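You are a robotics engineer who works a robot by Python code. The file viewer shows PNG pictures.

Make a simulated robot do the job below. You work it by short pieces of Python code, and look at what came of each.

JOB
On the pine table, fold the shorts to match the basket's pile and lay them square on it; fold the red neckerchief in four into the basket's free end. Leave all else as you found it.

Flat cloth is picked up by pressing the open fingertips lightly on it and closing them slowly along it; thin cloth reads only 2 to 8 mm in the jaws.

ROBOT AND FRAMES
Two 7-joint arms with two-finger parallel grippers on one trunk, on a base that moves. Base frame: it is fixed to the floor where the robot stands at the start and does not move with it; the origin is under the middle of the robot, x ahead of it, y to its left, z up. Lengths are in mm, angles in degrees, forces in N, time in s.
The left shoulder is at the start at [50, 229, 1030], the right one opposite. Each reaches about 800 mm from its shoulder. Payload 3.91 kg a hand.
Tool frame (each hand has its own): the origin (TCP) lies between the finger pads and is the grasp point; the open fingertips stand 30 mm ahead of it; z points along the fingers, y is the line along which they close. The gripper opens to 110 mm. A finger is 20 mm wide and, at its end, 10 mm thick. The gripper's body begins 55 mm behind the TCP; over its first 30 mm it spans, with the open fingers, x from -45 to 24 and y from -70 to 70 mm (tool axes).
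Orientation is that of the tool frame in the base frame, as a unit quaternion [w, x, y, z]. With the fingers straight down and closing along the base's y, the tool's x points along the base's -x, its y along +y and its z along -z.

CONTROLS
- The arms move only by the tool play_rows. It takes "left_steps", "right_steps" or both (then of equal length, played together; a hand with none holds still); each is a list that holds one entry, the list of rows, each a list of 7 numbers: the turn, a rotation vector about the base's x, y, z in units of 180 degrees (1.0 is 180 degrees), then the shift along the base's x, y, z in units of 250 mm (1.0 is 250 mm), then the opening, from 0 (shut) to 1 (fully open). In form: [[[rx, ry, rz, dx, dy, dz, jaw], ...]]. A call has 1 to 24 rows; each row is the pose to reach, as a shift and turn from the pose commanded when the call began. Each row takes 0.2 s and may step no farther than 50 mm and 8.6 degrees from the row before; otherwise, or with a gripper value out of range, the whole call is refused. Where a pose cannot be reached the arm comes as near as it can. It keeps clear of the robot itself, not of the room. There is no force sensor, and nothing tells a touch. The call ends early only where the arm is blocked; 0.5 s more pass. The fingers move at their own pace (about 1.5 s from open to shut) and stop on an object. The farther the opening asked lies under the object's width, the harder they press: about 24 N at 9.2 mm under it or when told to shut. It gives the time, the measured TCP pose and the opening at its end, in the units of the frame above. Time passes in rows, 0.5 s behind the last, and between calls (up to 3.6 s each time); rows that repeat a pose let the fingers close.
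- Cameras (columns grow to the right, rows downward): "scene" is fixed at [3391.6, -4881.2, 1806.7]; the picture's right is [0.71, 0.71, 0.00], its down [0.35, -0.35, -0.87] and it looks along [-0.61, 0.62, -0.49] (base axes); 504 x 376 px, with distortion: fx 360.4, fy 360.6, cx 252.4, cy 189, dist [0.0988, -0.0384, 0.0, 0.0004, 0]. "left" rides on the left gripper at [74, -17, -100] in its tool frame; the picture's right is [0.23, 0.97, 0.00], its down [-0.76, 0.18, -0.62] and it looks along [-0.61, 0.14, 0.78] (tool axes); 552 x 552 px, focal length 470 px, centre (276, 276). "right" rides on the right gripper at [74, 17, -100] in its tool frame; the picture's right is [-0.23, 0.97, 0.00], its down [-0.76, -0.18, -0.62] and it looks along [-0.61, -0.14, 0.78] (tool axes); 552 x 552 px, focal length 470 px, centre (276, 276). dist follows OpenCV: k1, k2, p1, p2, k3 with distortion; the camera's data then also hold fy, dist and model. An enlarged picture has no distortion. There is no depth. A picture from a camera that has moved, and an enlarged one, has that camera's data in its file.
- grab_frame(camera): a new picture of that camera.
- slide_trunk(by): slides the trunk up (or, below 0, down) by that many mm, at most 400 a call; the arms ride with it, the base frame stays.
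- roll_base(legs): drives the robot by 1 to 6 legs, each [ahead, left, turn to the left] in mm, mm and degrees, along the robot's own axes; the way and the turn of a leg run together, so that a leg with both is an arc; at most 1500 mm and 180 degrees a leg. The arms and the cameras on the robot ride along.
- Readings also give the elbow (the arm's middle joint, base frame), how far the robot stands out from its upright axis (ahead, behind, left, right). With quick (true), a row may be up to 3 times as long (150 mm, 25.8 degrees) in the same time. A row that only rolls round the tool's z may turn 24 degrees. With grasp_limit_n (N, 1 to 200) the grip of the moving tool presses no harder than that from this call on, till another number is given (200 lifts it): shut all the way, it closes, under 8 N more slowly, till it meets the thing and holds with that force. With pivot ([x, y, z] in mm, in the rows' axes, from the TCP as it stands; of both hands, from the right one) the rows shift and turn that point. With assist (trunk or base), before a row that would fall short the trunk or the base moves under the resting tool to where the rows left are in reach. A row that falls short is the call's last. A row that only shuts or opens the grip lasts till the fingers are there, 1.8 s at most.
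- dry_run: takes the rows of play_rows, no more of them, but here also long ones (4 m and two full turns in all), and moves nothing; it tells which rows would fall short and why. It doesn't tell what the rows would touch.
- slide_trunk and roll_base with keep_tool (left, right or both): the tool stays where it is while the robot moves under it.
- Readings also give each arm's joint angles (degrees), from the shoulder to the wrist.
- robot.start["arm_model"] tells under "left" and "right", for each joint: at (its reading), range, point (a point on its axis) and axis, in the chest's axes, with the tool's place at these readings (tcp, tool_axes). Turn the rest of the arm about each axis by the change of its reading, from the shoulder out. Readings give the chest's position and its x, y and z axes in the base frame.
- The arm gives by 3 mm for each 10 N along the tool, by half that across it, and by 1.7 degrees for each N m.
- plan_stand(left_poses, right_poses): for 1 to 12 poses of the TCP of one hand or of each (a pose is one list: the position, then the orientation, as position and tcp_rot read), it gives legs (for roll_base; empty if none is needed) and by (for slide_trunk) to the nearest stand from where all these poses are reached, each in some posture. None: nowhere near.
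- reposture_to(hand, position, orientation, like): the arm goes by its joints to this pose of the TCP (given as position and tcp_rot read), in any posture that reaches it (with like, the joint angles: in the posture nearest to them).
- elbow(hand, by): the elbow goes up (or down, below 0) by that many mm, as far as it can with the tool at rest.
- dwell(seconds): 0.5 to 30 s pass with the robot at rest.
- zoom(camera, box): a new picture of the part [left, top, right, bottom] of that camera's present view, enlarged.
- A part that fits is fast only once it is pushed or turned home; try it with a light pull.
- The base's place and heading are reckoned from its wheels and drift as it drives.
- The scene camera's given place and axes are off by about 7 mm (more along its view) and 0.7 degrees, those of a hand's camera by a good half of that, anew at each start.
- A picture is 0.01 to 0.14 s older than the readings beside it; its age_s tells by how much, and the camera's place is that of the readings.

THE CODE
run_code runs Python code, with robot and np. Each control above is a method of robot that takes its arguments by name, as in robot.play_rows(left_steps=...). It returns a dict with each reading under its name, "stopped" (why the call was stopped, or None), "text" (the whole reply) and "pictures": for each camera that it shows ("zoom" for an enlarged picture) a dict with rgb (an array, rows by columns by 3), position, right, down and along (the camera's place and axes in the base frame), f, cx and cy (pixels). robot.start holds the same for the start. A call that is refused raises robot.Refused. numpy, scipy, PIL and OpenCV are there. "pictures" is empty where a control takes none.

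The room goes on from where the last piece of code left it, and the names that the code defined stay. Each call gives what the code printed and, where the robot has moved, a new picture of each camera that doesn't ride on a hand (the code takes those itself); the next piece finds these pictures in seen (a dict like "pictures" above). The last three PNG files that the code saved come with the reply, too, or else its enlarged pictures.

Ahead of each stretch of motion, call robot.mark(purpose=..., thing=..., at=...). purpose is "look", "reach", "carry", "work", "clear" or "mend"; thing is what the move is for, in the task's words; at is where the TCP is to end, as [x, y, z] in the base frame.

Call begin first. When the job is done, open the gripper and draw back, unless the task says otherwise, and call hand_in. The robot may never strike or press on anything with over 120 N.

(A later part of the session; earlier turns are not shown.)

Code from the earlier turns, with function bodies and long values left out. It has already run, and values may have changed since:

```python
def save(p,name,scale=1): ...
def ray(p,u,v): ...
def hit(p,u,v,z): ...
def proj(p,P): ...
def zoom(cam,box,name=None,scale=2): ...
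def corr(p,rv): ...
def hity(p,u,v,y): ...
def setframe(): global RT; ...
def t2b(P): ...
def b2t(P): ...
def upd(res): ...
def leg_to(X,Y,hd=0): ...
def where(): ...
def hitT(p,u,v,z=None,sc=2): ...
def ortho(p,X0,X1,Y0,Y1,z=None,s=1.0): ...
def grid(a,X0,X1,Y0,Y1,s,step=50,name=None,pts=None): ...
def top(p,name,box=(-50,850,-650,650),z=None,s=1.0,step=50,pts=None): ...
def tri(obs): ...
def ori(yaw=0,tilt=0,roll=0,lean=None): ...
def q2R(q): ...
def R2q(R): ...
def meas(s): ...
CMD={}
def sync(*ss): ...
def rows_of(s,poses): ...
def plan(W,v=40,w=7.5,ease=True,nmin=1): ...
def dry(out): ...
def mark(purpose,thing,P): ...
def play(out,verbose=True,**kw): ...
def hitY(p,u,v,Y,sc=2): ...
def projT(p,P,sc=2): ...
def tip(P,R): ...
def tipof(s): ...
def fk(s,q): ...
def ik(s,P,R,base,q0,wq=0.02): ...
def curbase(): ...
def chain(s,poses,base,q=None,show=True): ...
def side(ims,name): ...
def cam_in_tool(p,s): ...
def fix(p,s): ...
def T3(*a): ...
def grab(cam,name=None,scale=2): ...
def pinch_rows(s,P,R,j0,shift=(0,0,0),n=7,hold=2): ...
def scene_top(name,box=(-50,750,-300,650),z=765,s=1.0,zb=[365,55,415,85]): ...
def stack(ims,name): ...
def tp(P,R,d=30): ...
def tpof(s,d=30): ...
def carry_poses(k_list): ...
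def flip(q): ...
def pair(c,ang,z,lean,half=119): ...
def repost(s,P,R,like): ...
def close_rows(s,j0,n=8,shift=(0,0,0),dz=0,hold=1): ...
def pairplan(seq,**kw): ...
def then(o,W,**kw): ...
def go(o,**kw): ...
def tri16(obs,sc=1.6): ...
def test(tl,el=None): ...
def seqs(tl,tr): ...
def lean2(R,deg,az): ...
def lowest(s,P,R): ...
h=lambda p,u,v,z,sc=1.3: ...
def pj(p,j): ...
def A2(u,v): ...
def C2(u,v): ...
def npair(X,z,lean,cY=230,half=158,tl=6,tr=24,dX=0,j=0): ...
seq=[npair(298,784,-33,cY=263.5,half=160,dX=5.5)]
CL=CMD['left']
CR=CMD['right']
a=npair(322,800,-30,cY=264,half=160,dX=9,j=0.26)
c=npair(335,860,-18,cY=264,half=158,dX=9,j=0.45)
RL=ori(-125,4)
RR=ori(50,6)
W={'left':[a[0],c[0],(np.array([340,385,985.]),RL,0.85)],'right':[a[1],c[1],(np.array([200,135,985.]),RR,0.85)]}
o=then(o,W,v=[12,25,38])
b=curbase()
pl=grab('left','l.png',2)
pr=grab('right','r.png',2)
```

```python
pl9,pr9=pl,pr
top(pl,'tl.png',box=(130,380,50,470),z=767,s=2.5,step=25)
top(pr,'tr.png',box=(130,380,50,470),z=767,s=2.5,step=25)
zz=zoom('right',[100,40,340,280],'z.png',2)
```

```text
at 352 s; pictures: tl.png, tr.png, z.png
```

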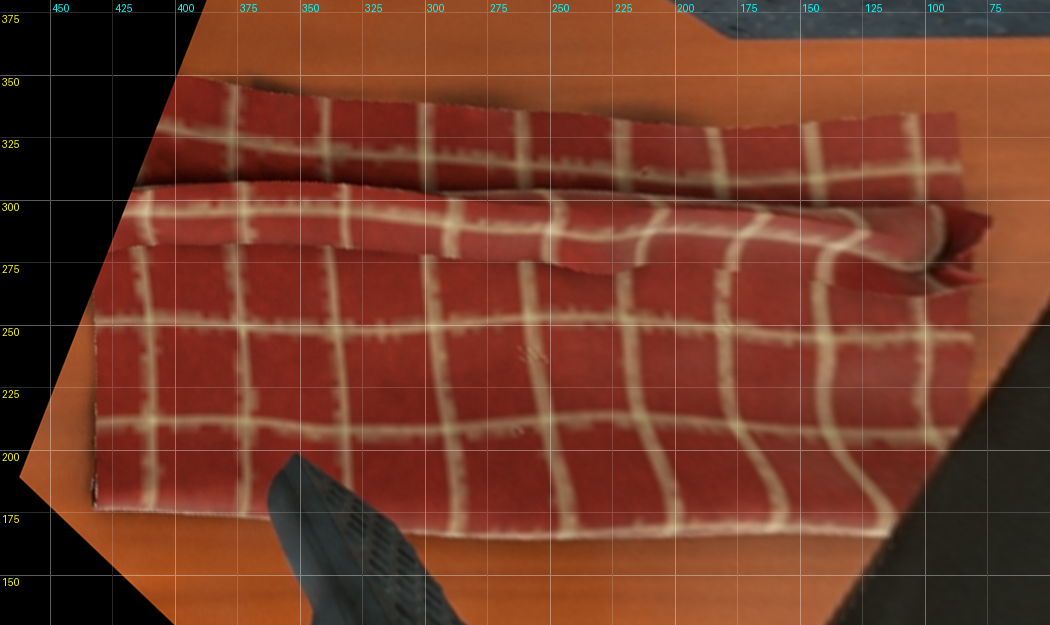

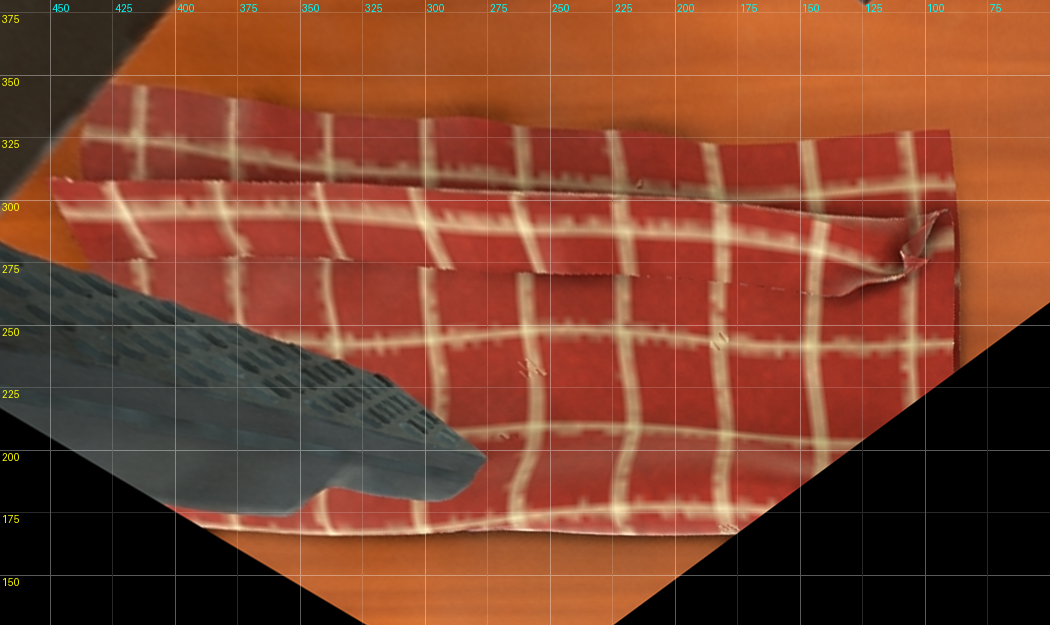

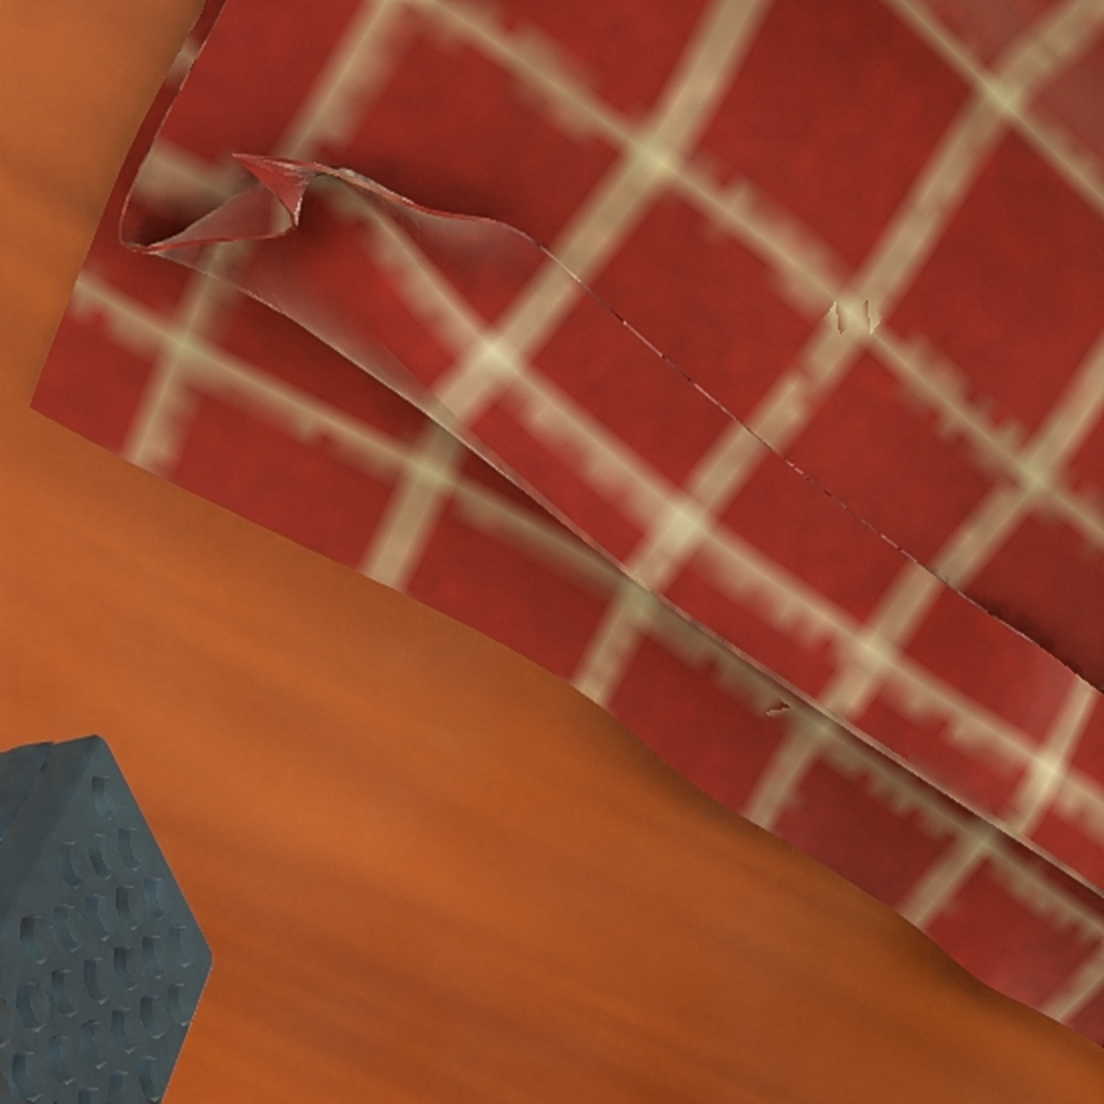

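```python
RL=ori(-180,-12); RR=ori(0,12); jj=80/110
def sw(X,dz): return (tip((X+8,355,768+dz),RL),RL,jj),(tip((X,160,769.5+dz),RR),RR,jj)
seq=[sw(245,60),sw(252,8),sw(260,0),sw(345,0),sw(360,12)]
b=curbase()
for i,s in enumerate(('left','right')): chain(s,[p[i] for p in seq],b)
o=pairplan(seq,v=[38,22,8,12,14])
mark('mend','red neckerchief',seq[-1][0][0])
d=dry(o)
```

```text
left [256.5 355.  859.4] q [  87.   35.  -95.  114.   73.  -83. -100.] err 0.0 0.0 elb [ 141.1  644.7 1073.1]
left [263.5 355.  807.4] q [  82.   34.  -99.  110.   67.  -78. -100.] err 0.0 0.0 elb [ 141.9  639.1 1047.8]
left [271.5 355.  799.4] q [  81.   33.  -99.  108.   67.  -77. -101.] err 0.0 0.0 elb [ 143.   636.1 1044.2]
left [356.5 355.  799.4] q [  81.   27.  -97.   87.   72.  -74. -116.] err 0.0 0.0 elb [ 158.9  604.2 1043.2]
left [371.5 355.  811.4] q [  83.   26.  -96.   84.   74.  -75. -119.] err 0.0 0.0 elb [ 162.3  597.9 1048.4]
right [248.5 160.  860.9] q [ 83.  34. -90. 115.  71. -87.  81.] err 0.0 0.0 elb [ 141.5 -132.9 1054.4]
right [255.5 160.  808.9] q [ 78.  33. -94. 111.  65. -82.  80.] err 0.0 0.0 elb [ 139.7 -128.7 1029.8]
right [263.5 160.  800.9] q [ 77.  33. -94. 109.  64. -81.  79.] err 0.0 0.0 elb [ 140.5 -126.1 1026.5]
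right [348.5 160.  800.9] q [ 78.  26. -92.  88.  69. -77.  65.] err 0.0 0.0 elb [ 156.1  -95.5 1028.8]
right [363.5 160.  812.9] q [ 79.  25. -91.  85.  70. -78.  62.] err 0.0 0.0 elb [ 159.8  -89.3 1034.6]
21 rows; every row is in reach
at 352 s; pictures: scene
```

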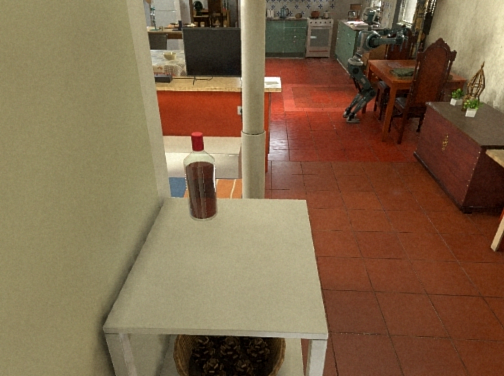

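```python
RL=ori(-180,0); RR=ori(0,0)
def sw(X,dz): return (tp((X+10,355,768+dz),RL),RL,jj),(tp((X,160,769.5+dz),RR),RR,jj)
seq=[sw(240,60),sw(243,9),sw(250,0),sw(338,0),sw(352,14),sw(345,70)]
o=pairplan(seq,v=[38,22,8,12,14,25])
r=go(o)
pl=grab('left','l.png',2); pr=grab('right','r.png',2)
z=zoom('scene',[382,52,427,82],'z.png',2)
```

```text
24 rows; every row is in reach
left [355.1 355.5 868. ] err [0.1 0.5 0. ] rot 0.2 w 80.0 j [86.3, 23.9, -89.6, 78.7, 87.0, -88.3, -125.2] elb [ 165.9  589.1 1068. ]
right [345.3 160.6 869. ] err [ 0.3  0.6 -0.5] rot 0.3 w 79.8 j [88.1, 23.5, -92.3, 81.1, 88.5, -86.8, 57.6] elb [ 167.8  -81.1 1076.1]
at 357 s; pictures: scene, l.png, r.png, z.png
```

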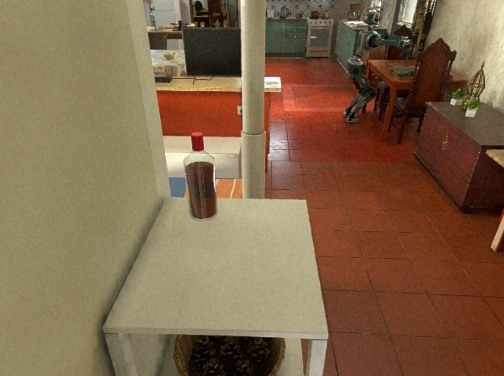

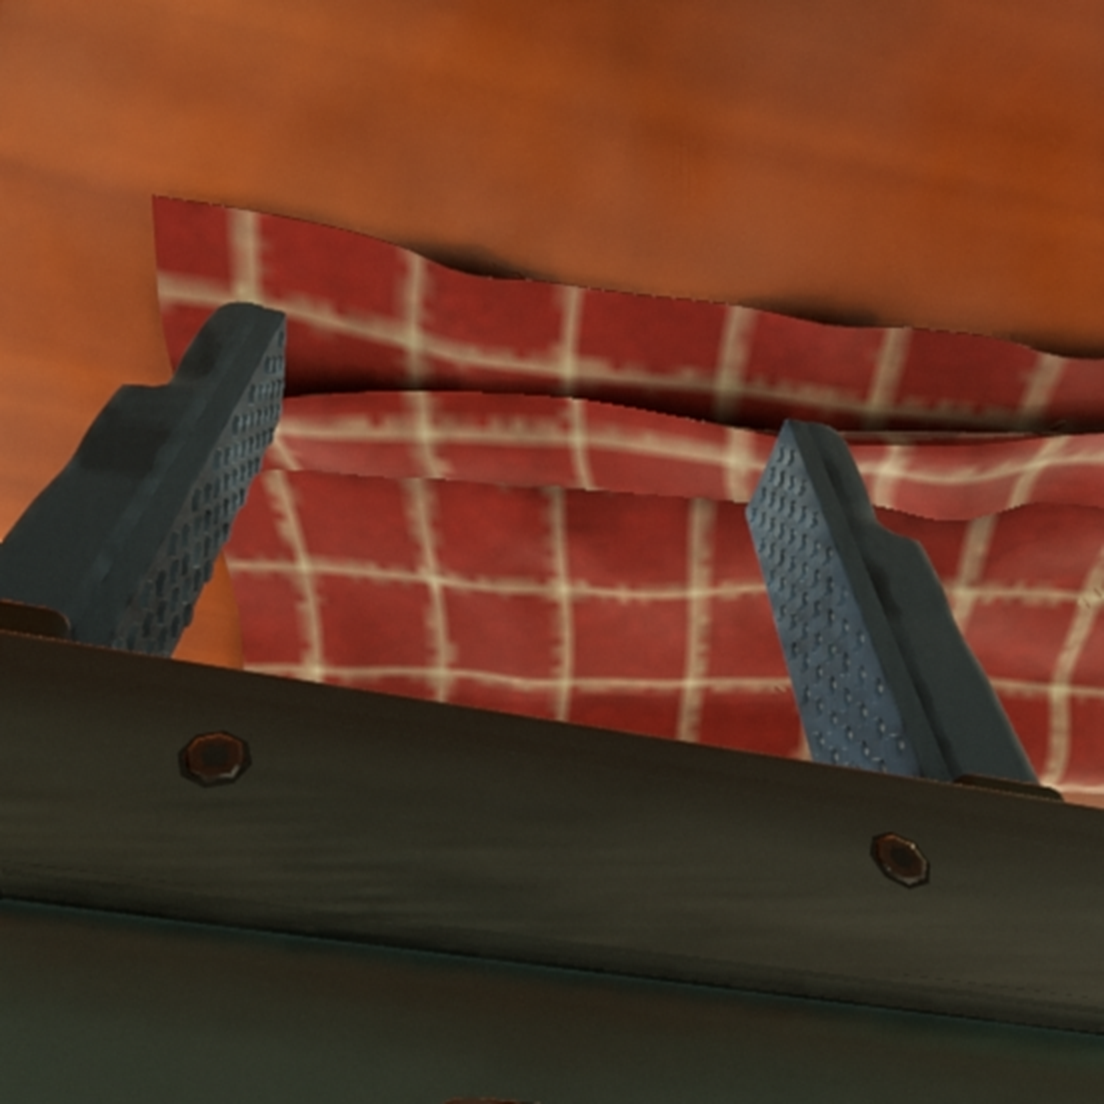

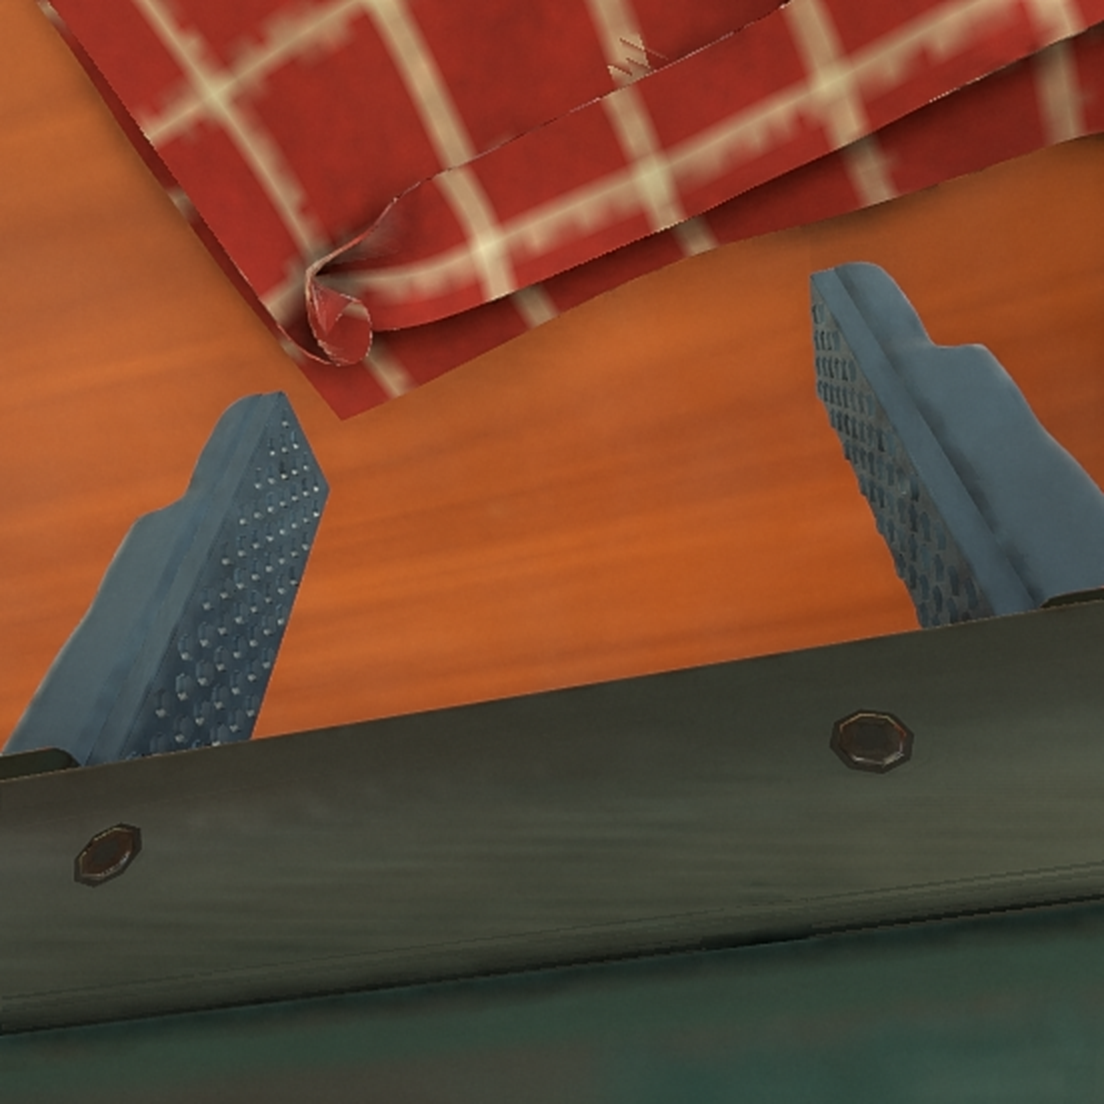

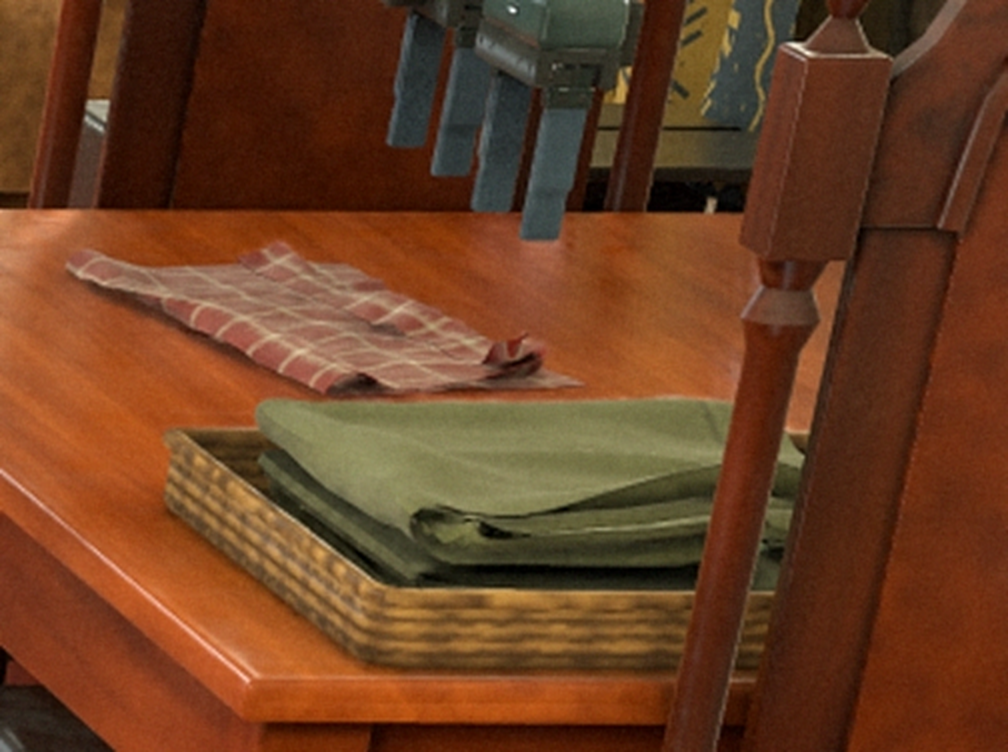

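```python
pl10,pr10=pl,pr
top(pl,'tl.png',box=(130,430,50,470),z=767,s=2.5,step=25)
top(pr,'tr.png',box=(130,430,50,470),z=767,s=2.5,step=25)
zz=zoom('right',[110,80,250,220],'z.png',2)
```

```text
at 357 s; pictures: tl.png, tr.png, z.png
```

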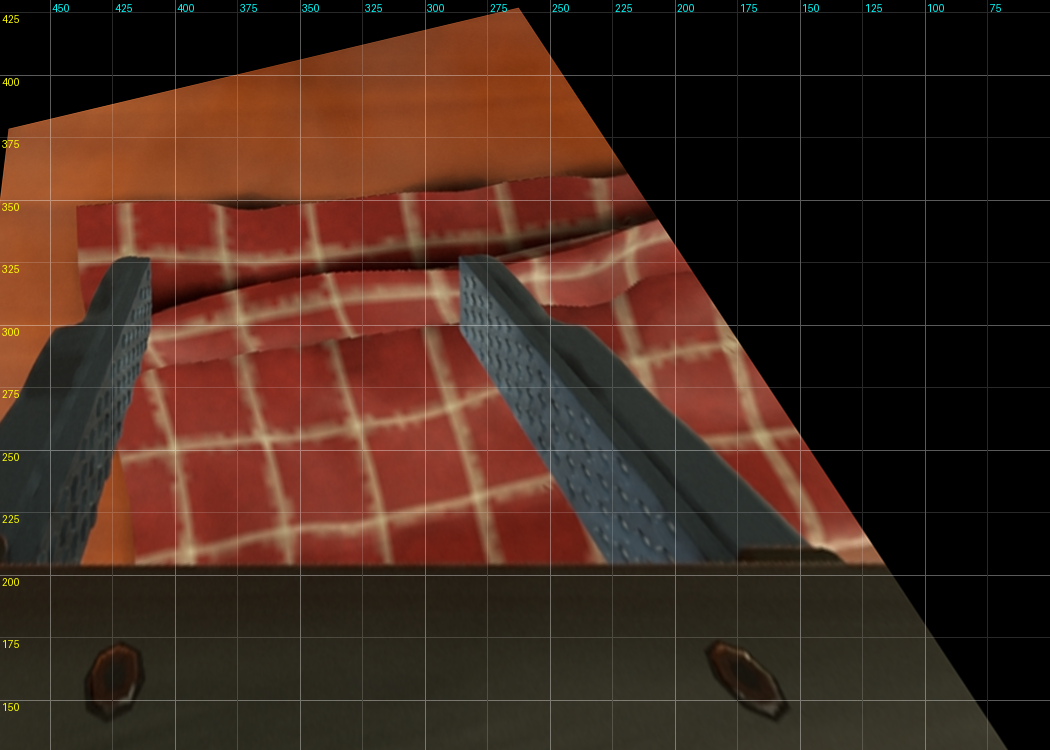

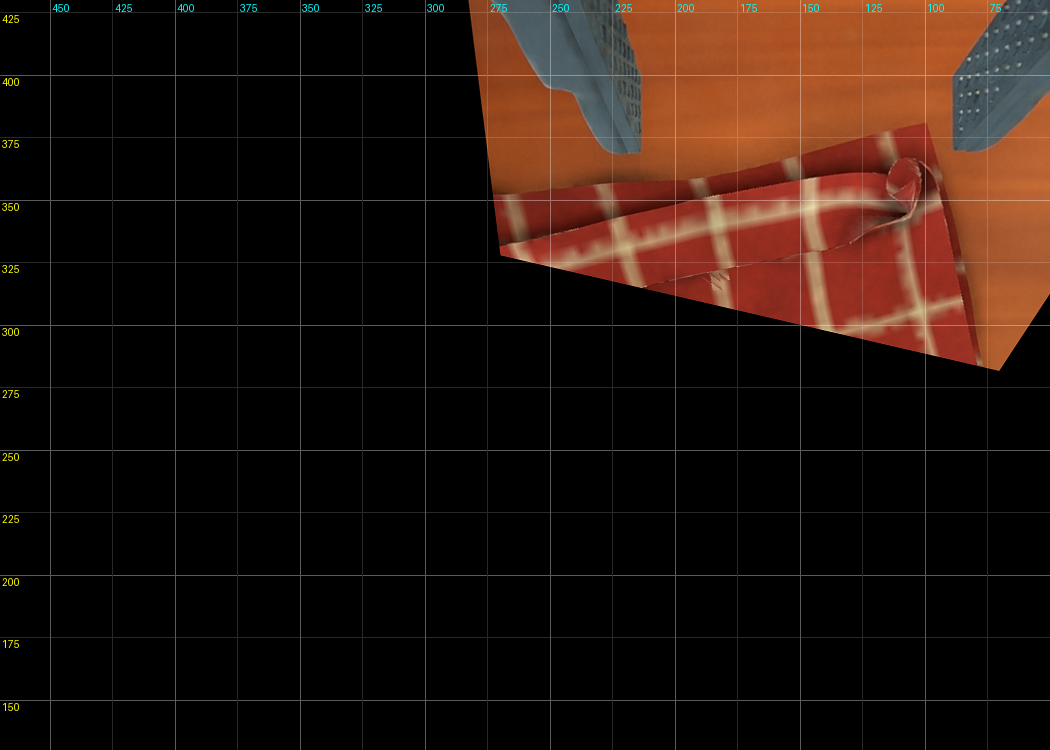

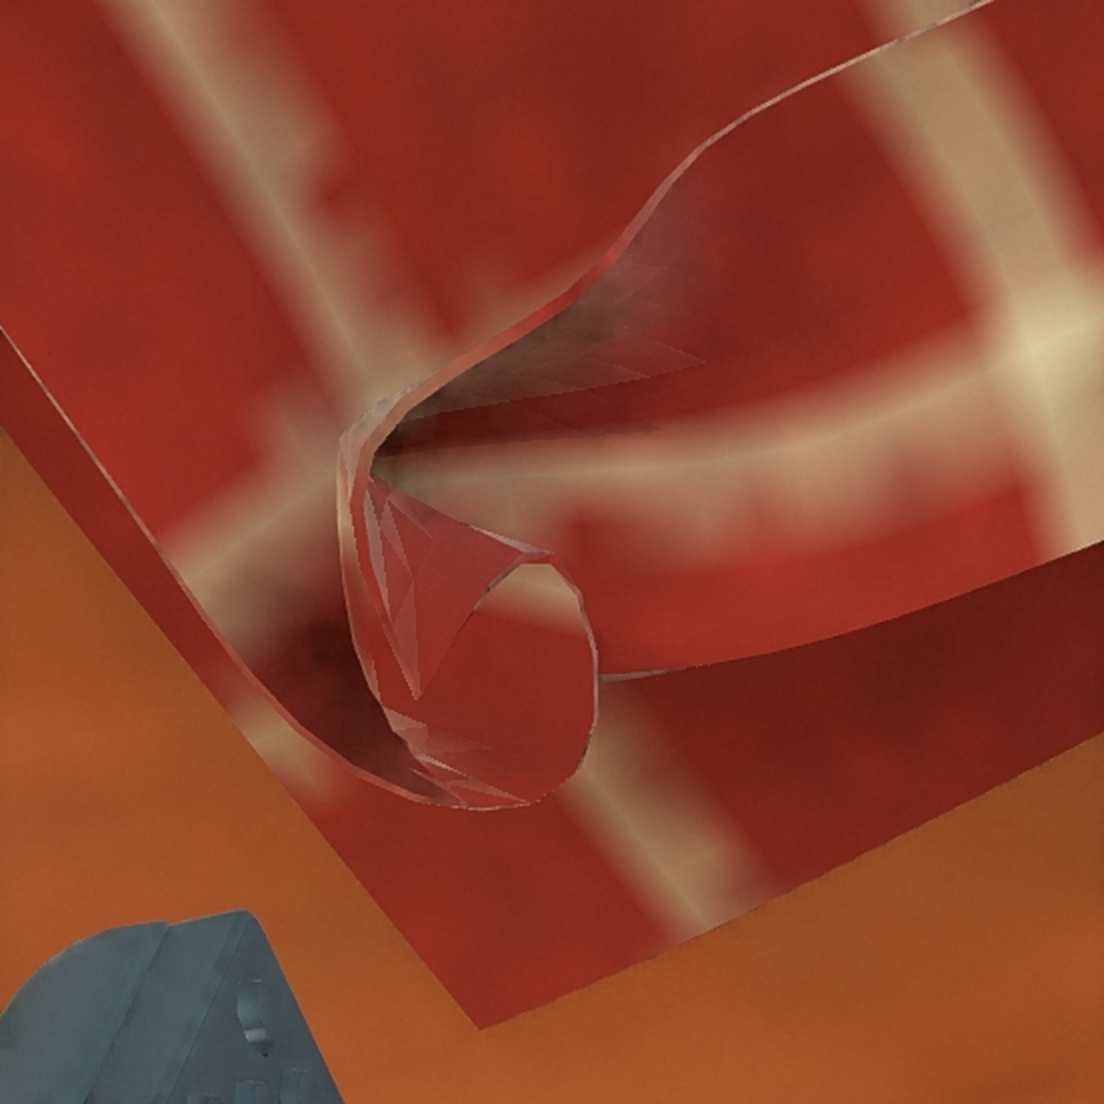

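```python
RL=ori(-81,4); RR=ori(99,4); jj=46/110
W={'left':[(tp((270,385,865),ori(-130,2)),ori(-130,2),0.6),(tp((186,392,845),RL),RL,jj)],'right':[(tp((285,115,865),ori(50,2)),ori(50,2),0.6),(tp((232,88,845),RR),RR,jj)]}
mark('mend','red neckerchief',W['left'][-1][0])
o=plan(W,v=30,w=8); r=go(o)
pl=grab('left','l.png',2); pr=grab('right','r.png',2)
```

```text
14 rows; every row is in reach
left [185.7 394.4 874.7] err [ 0.   0.3 -0.2] rot 0.3 w 46.0 j [83.1, 47.1, -87.3, 124.8, 85.0, -86.9, -3.8] elb [  99.   695.7 1063.1]
right [231.7  86.7 874.1] err [-0.7  0.8 -0.8] rot 0.1 w 46.0 j [86.7, 48.1, -90.8, 114.7, 88.8, -84.6, -32.5] elb [  96.8 -193.6 1076. ]
at 361 s; pictures: scene, l.png, r.png
```

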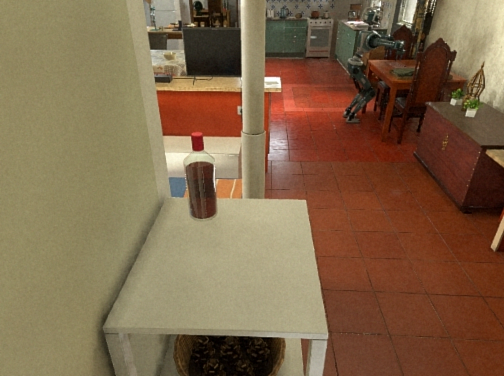

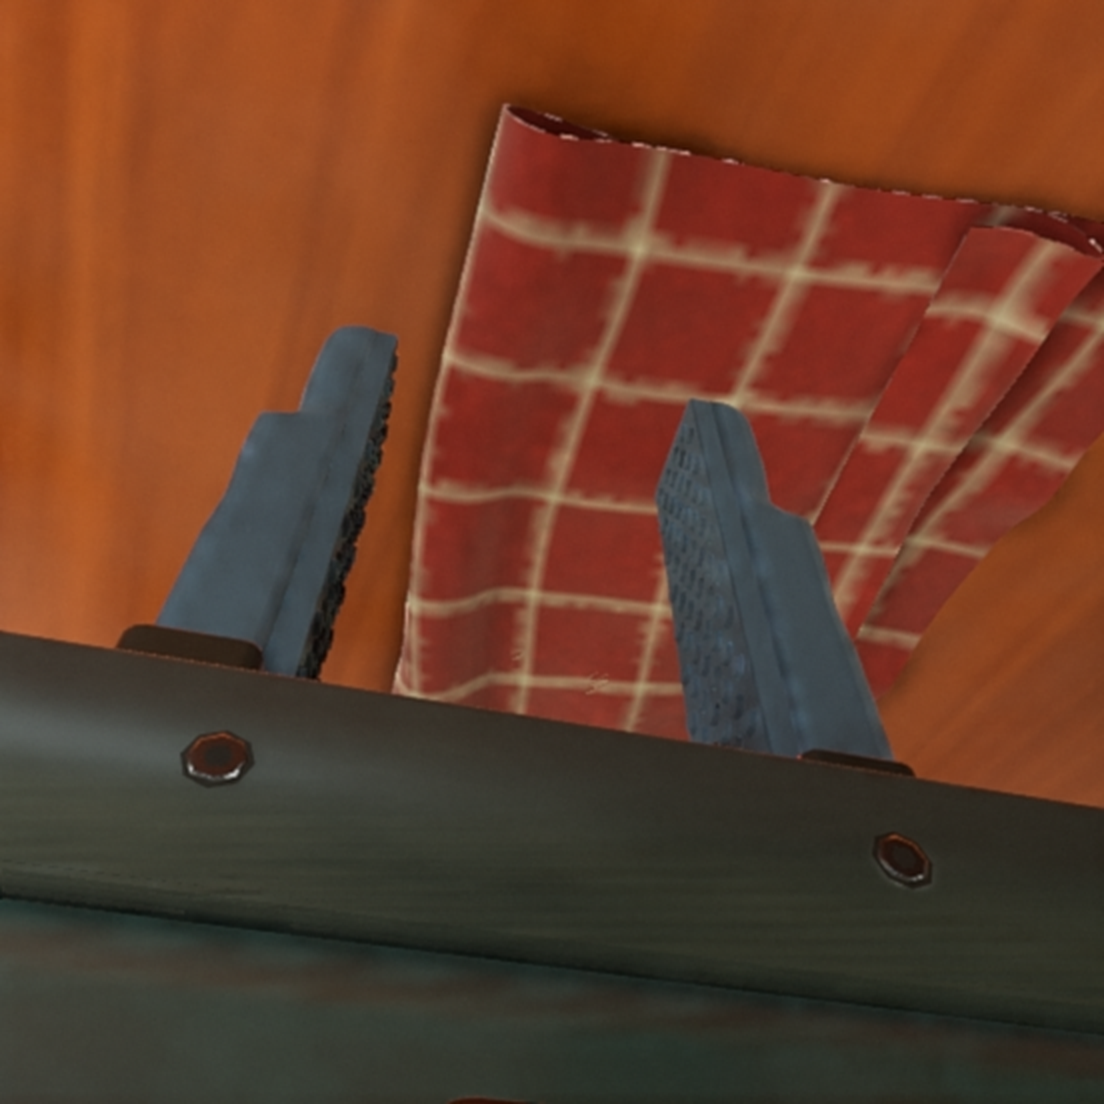

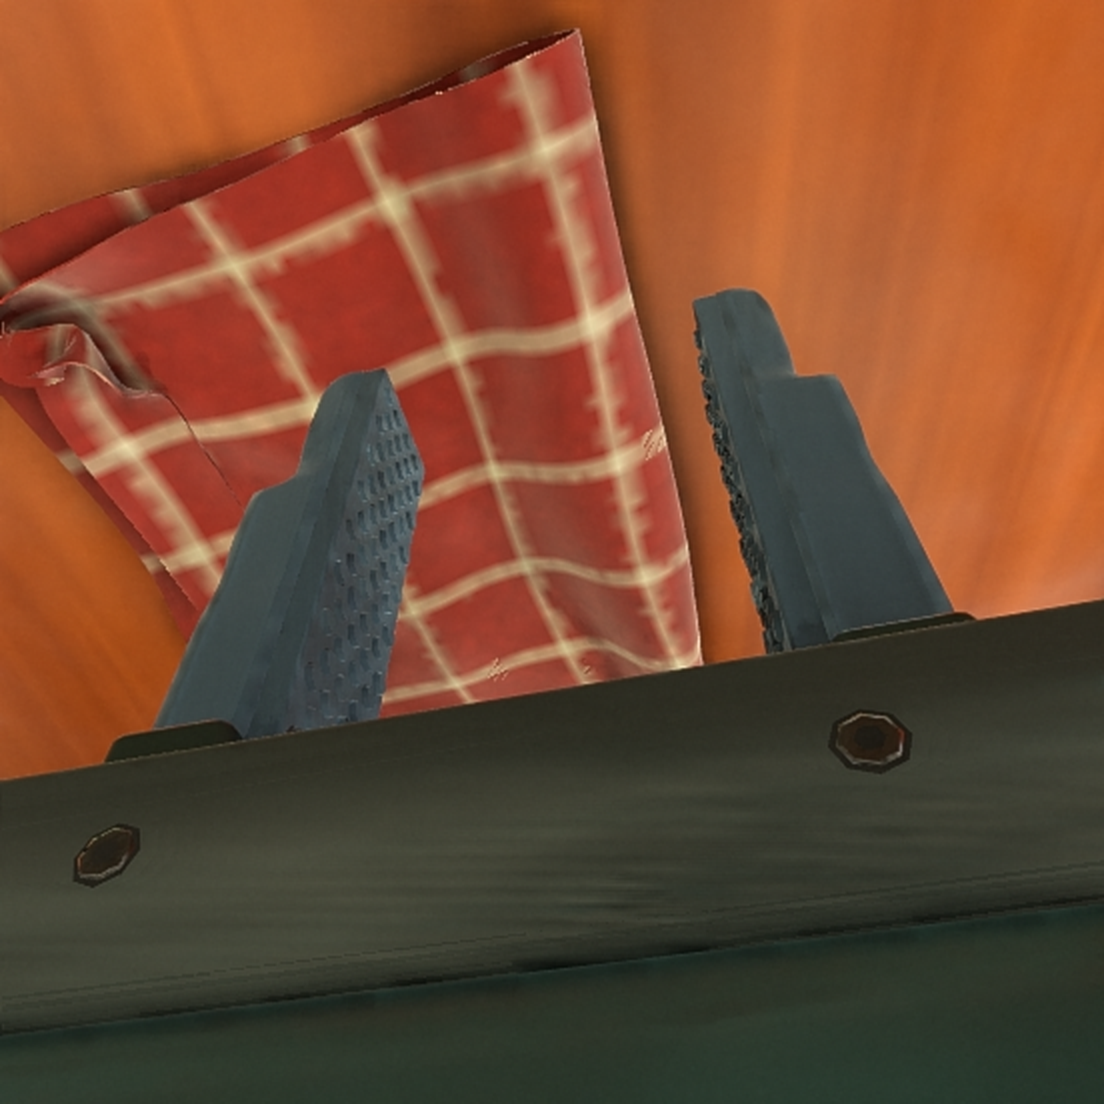

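```python
pl11,pr11=pl,pr
top(pl,'tl.png',box=(140,370,220,450),z=768,s=4,step=20)
top(pr,'tr.png',box=(190,420,40,270),z=768,s=4,step=20)
zz=zoom('right',[170,0,320,110],'z.png',2)
```

```text
at 361 s; pictures: tl.png, tr.png, z.png
```

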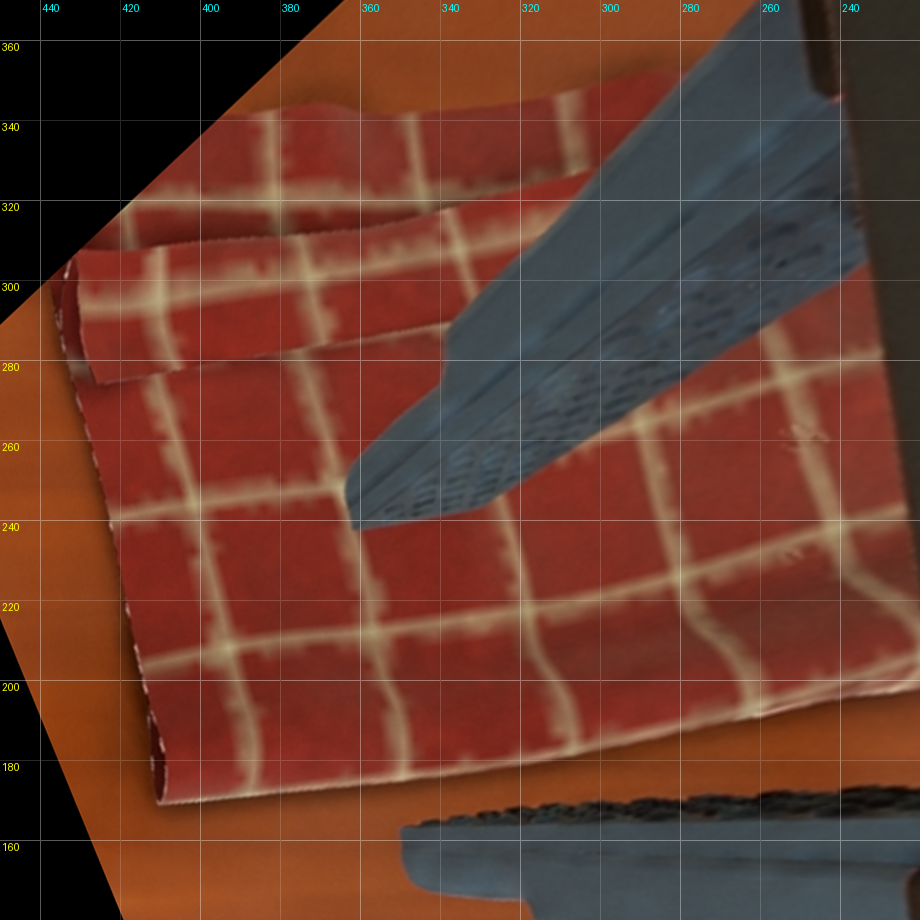

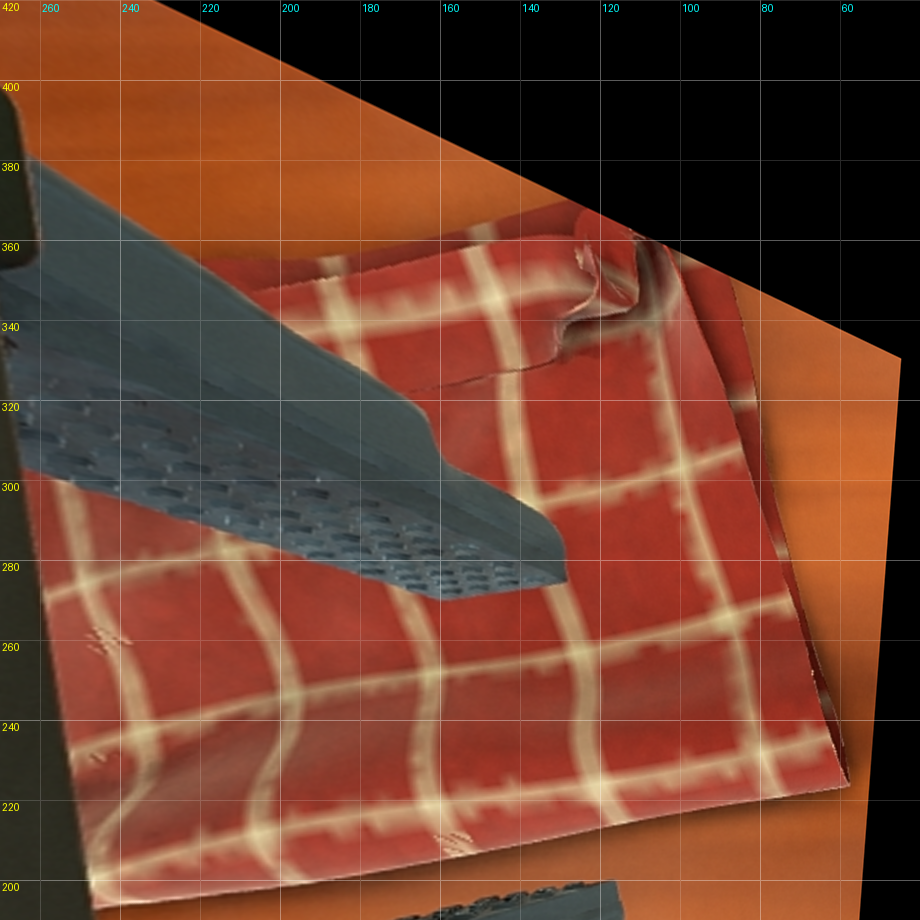

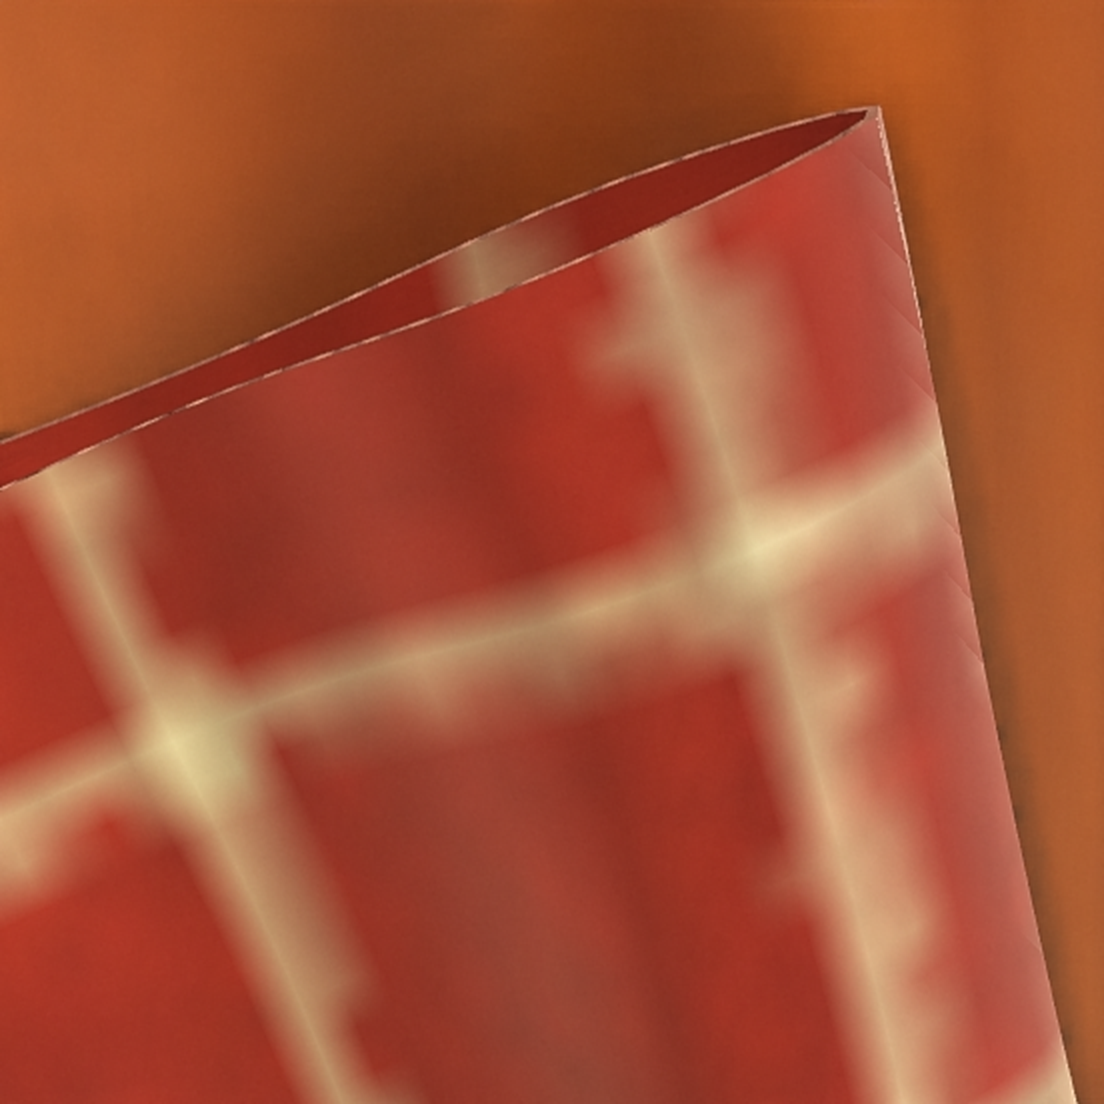

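```python
RL=ori(-83,3); RR=ori(99,3); j0=32/110
PL=tp((185,390,760.5),RL); PR=tp((234,82,761.5),RR)
o=plan({'left':[(PL+[0,0,20],RL,j0),(PL,RL,j0)],'right':[(PR+[0,0,20],RR,j0),(PR,RR,j0)]},v=[22,7])
mark('reach','red neckerchief',PL)
r=go(o)
pl=grab('left','l.png',2); pr=grab('right','r.png',2)
```

```text
7 rows; every row is in reach
left [184.8 392.1 792.4] err [0.  0.5 1.9] rot 0.2 w 32.0 j [75.2, 45.1, -94.8, 120.9, 73.2, -79.4, -5.6] elb [ 100.3  687.  1027. ]
right [234.8  81.3 793.7] err [0.5 0.9 2.2] rot 0.7 w 32.0 j [79.3, 47.0, -96.9, 111.3, 78.9, -76.2, -33.4] elb [  97.3 -189.9 1044. ]
at 363 s; pictures: scene, l.png, r.png
```

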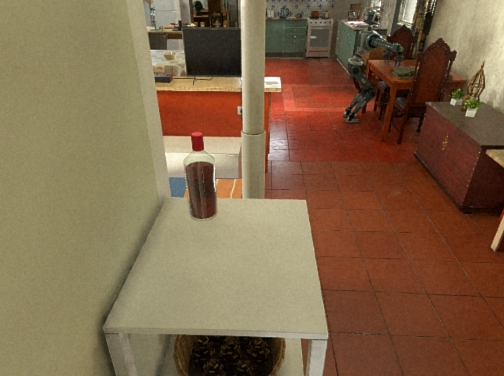

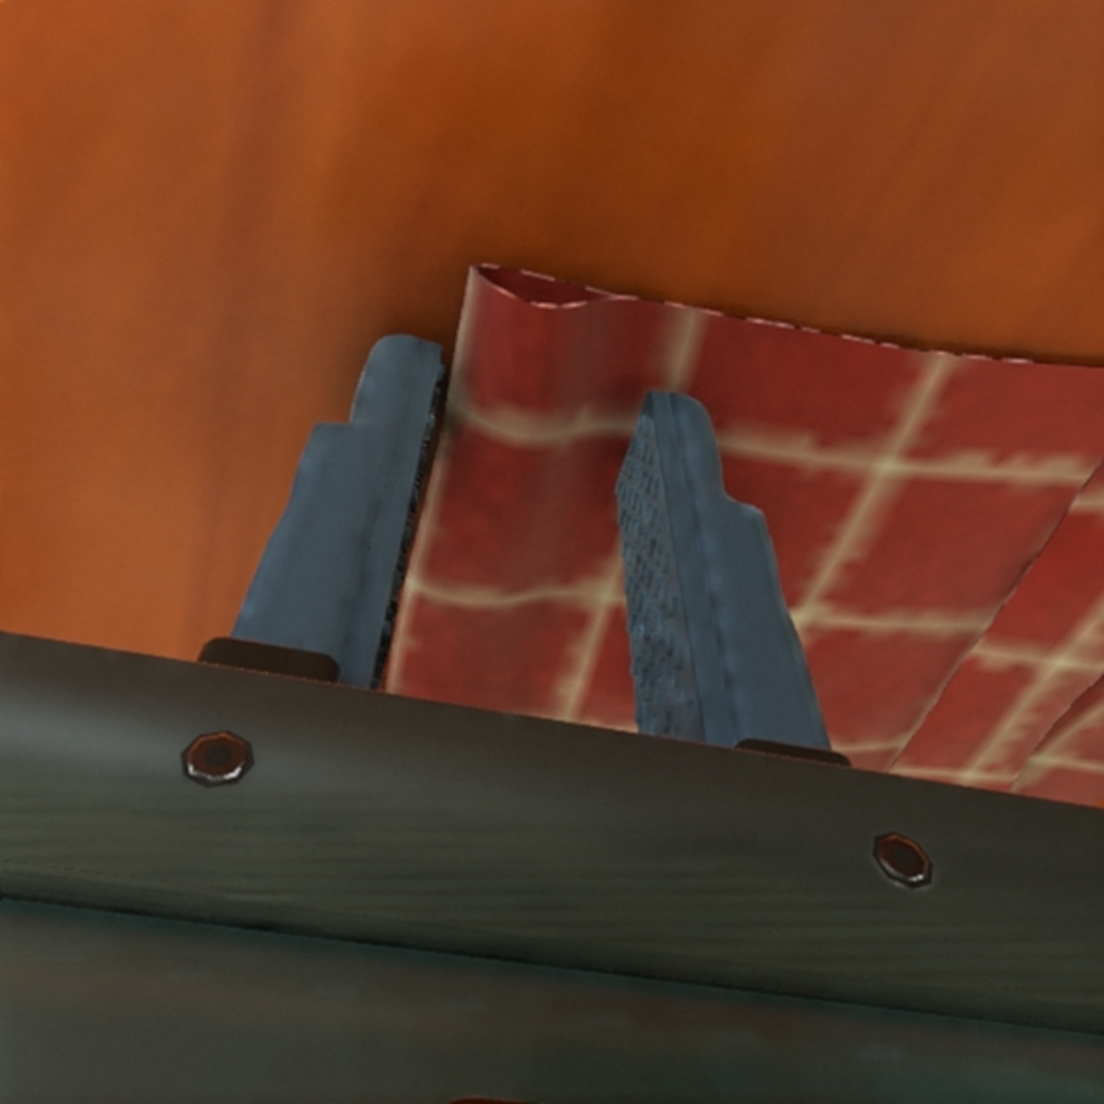

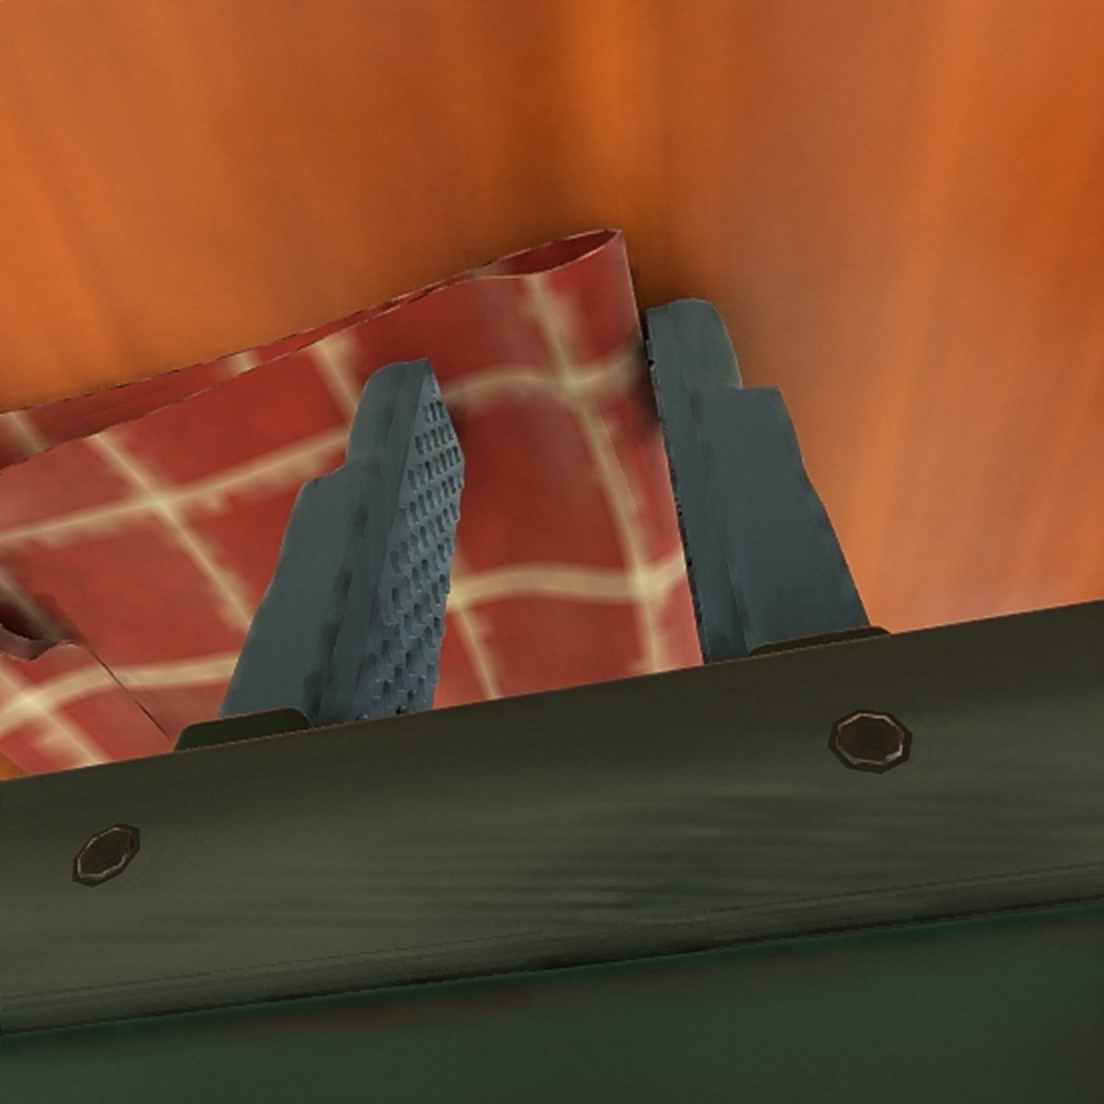

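```python
mark('mend','red neckerchief',PL+[0,0,40])
o={}
for s in ('left','right'):
    P,R=CMD[s]; o[s]=[(P+[0,0,-0.12*k],R,j0*(1-k/6)) for k in range(1,7)]+[(P+[0,0,-0.3],R,0),(P+[0,0,0.3],R,0)]
o=then(o,{'left':[(PL+[5,0,42],RL,0)],'right':[(PR+[0,0,41],RR,0)]},v=14)
r=go(o)
pl=grab('left','l.png',2); pr=grab('right','r.png',2)
```

```text
12 rows; every row is in reach
left [190.3 391.6 831.9] err [ 0.5  0.  -0.6] rot 0.3 w 2.2 j [79.0, 45.6, -91.2, 122.2, 78.8, -83.3, -6.1] elb [ 102.6  689.3 1043.9]
right [234.1  81.5 832.2] err [-0.2  1.  -0.3] rot 0.3 w 2.0 j [82.8, 48.0, -93.9, 113.3, 83.5, -80.7, -33.4] elb [  95.8 -192.9 1058.9]
at 372 s; pictures: scene, l.png, r.png
```

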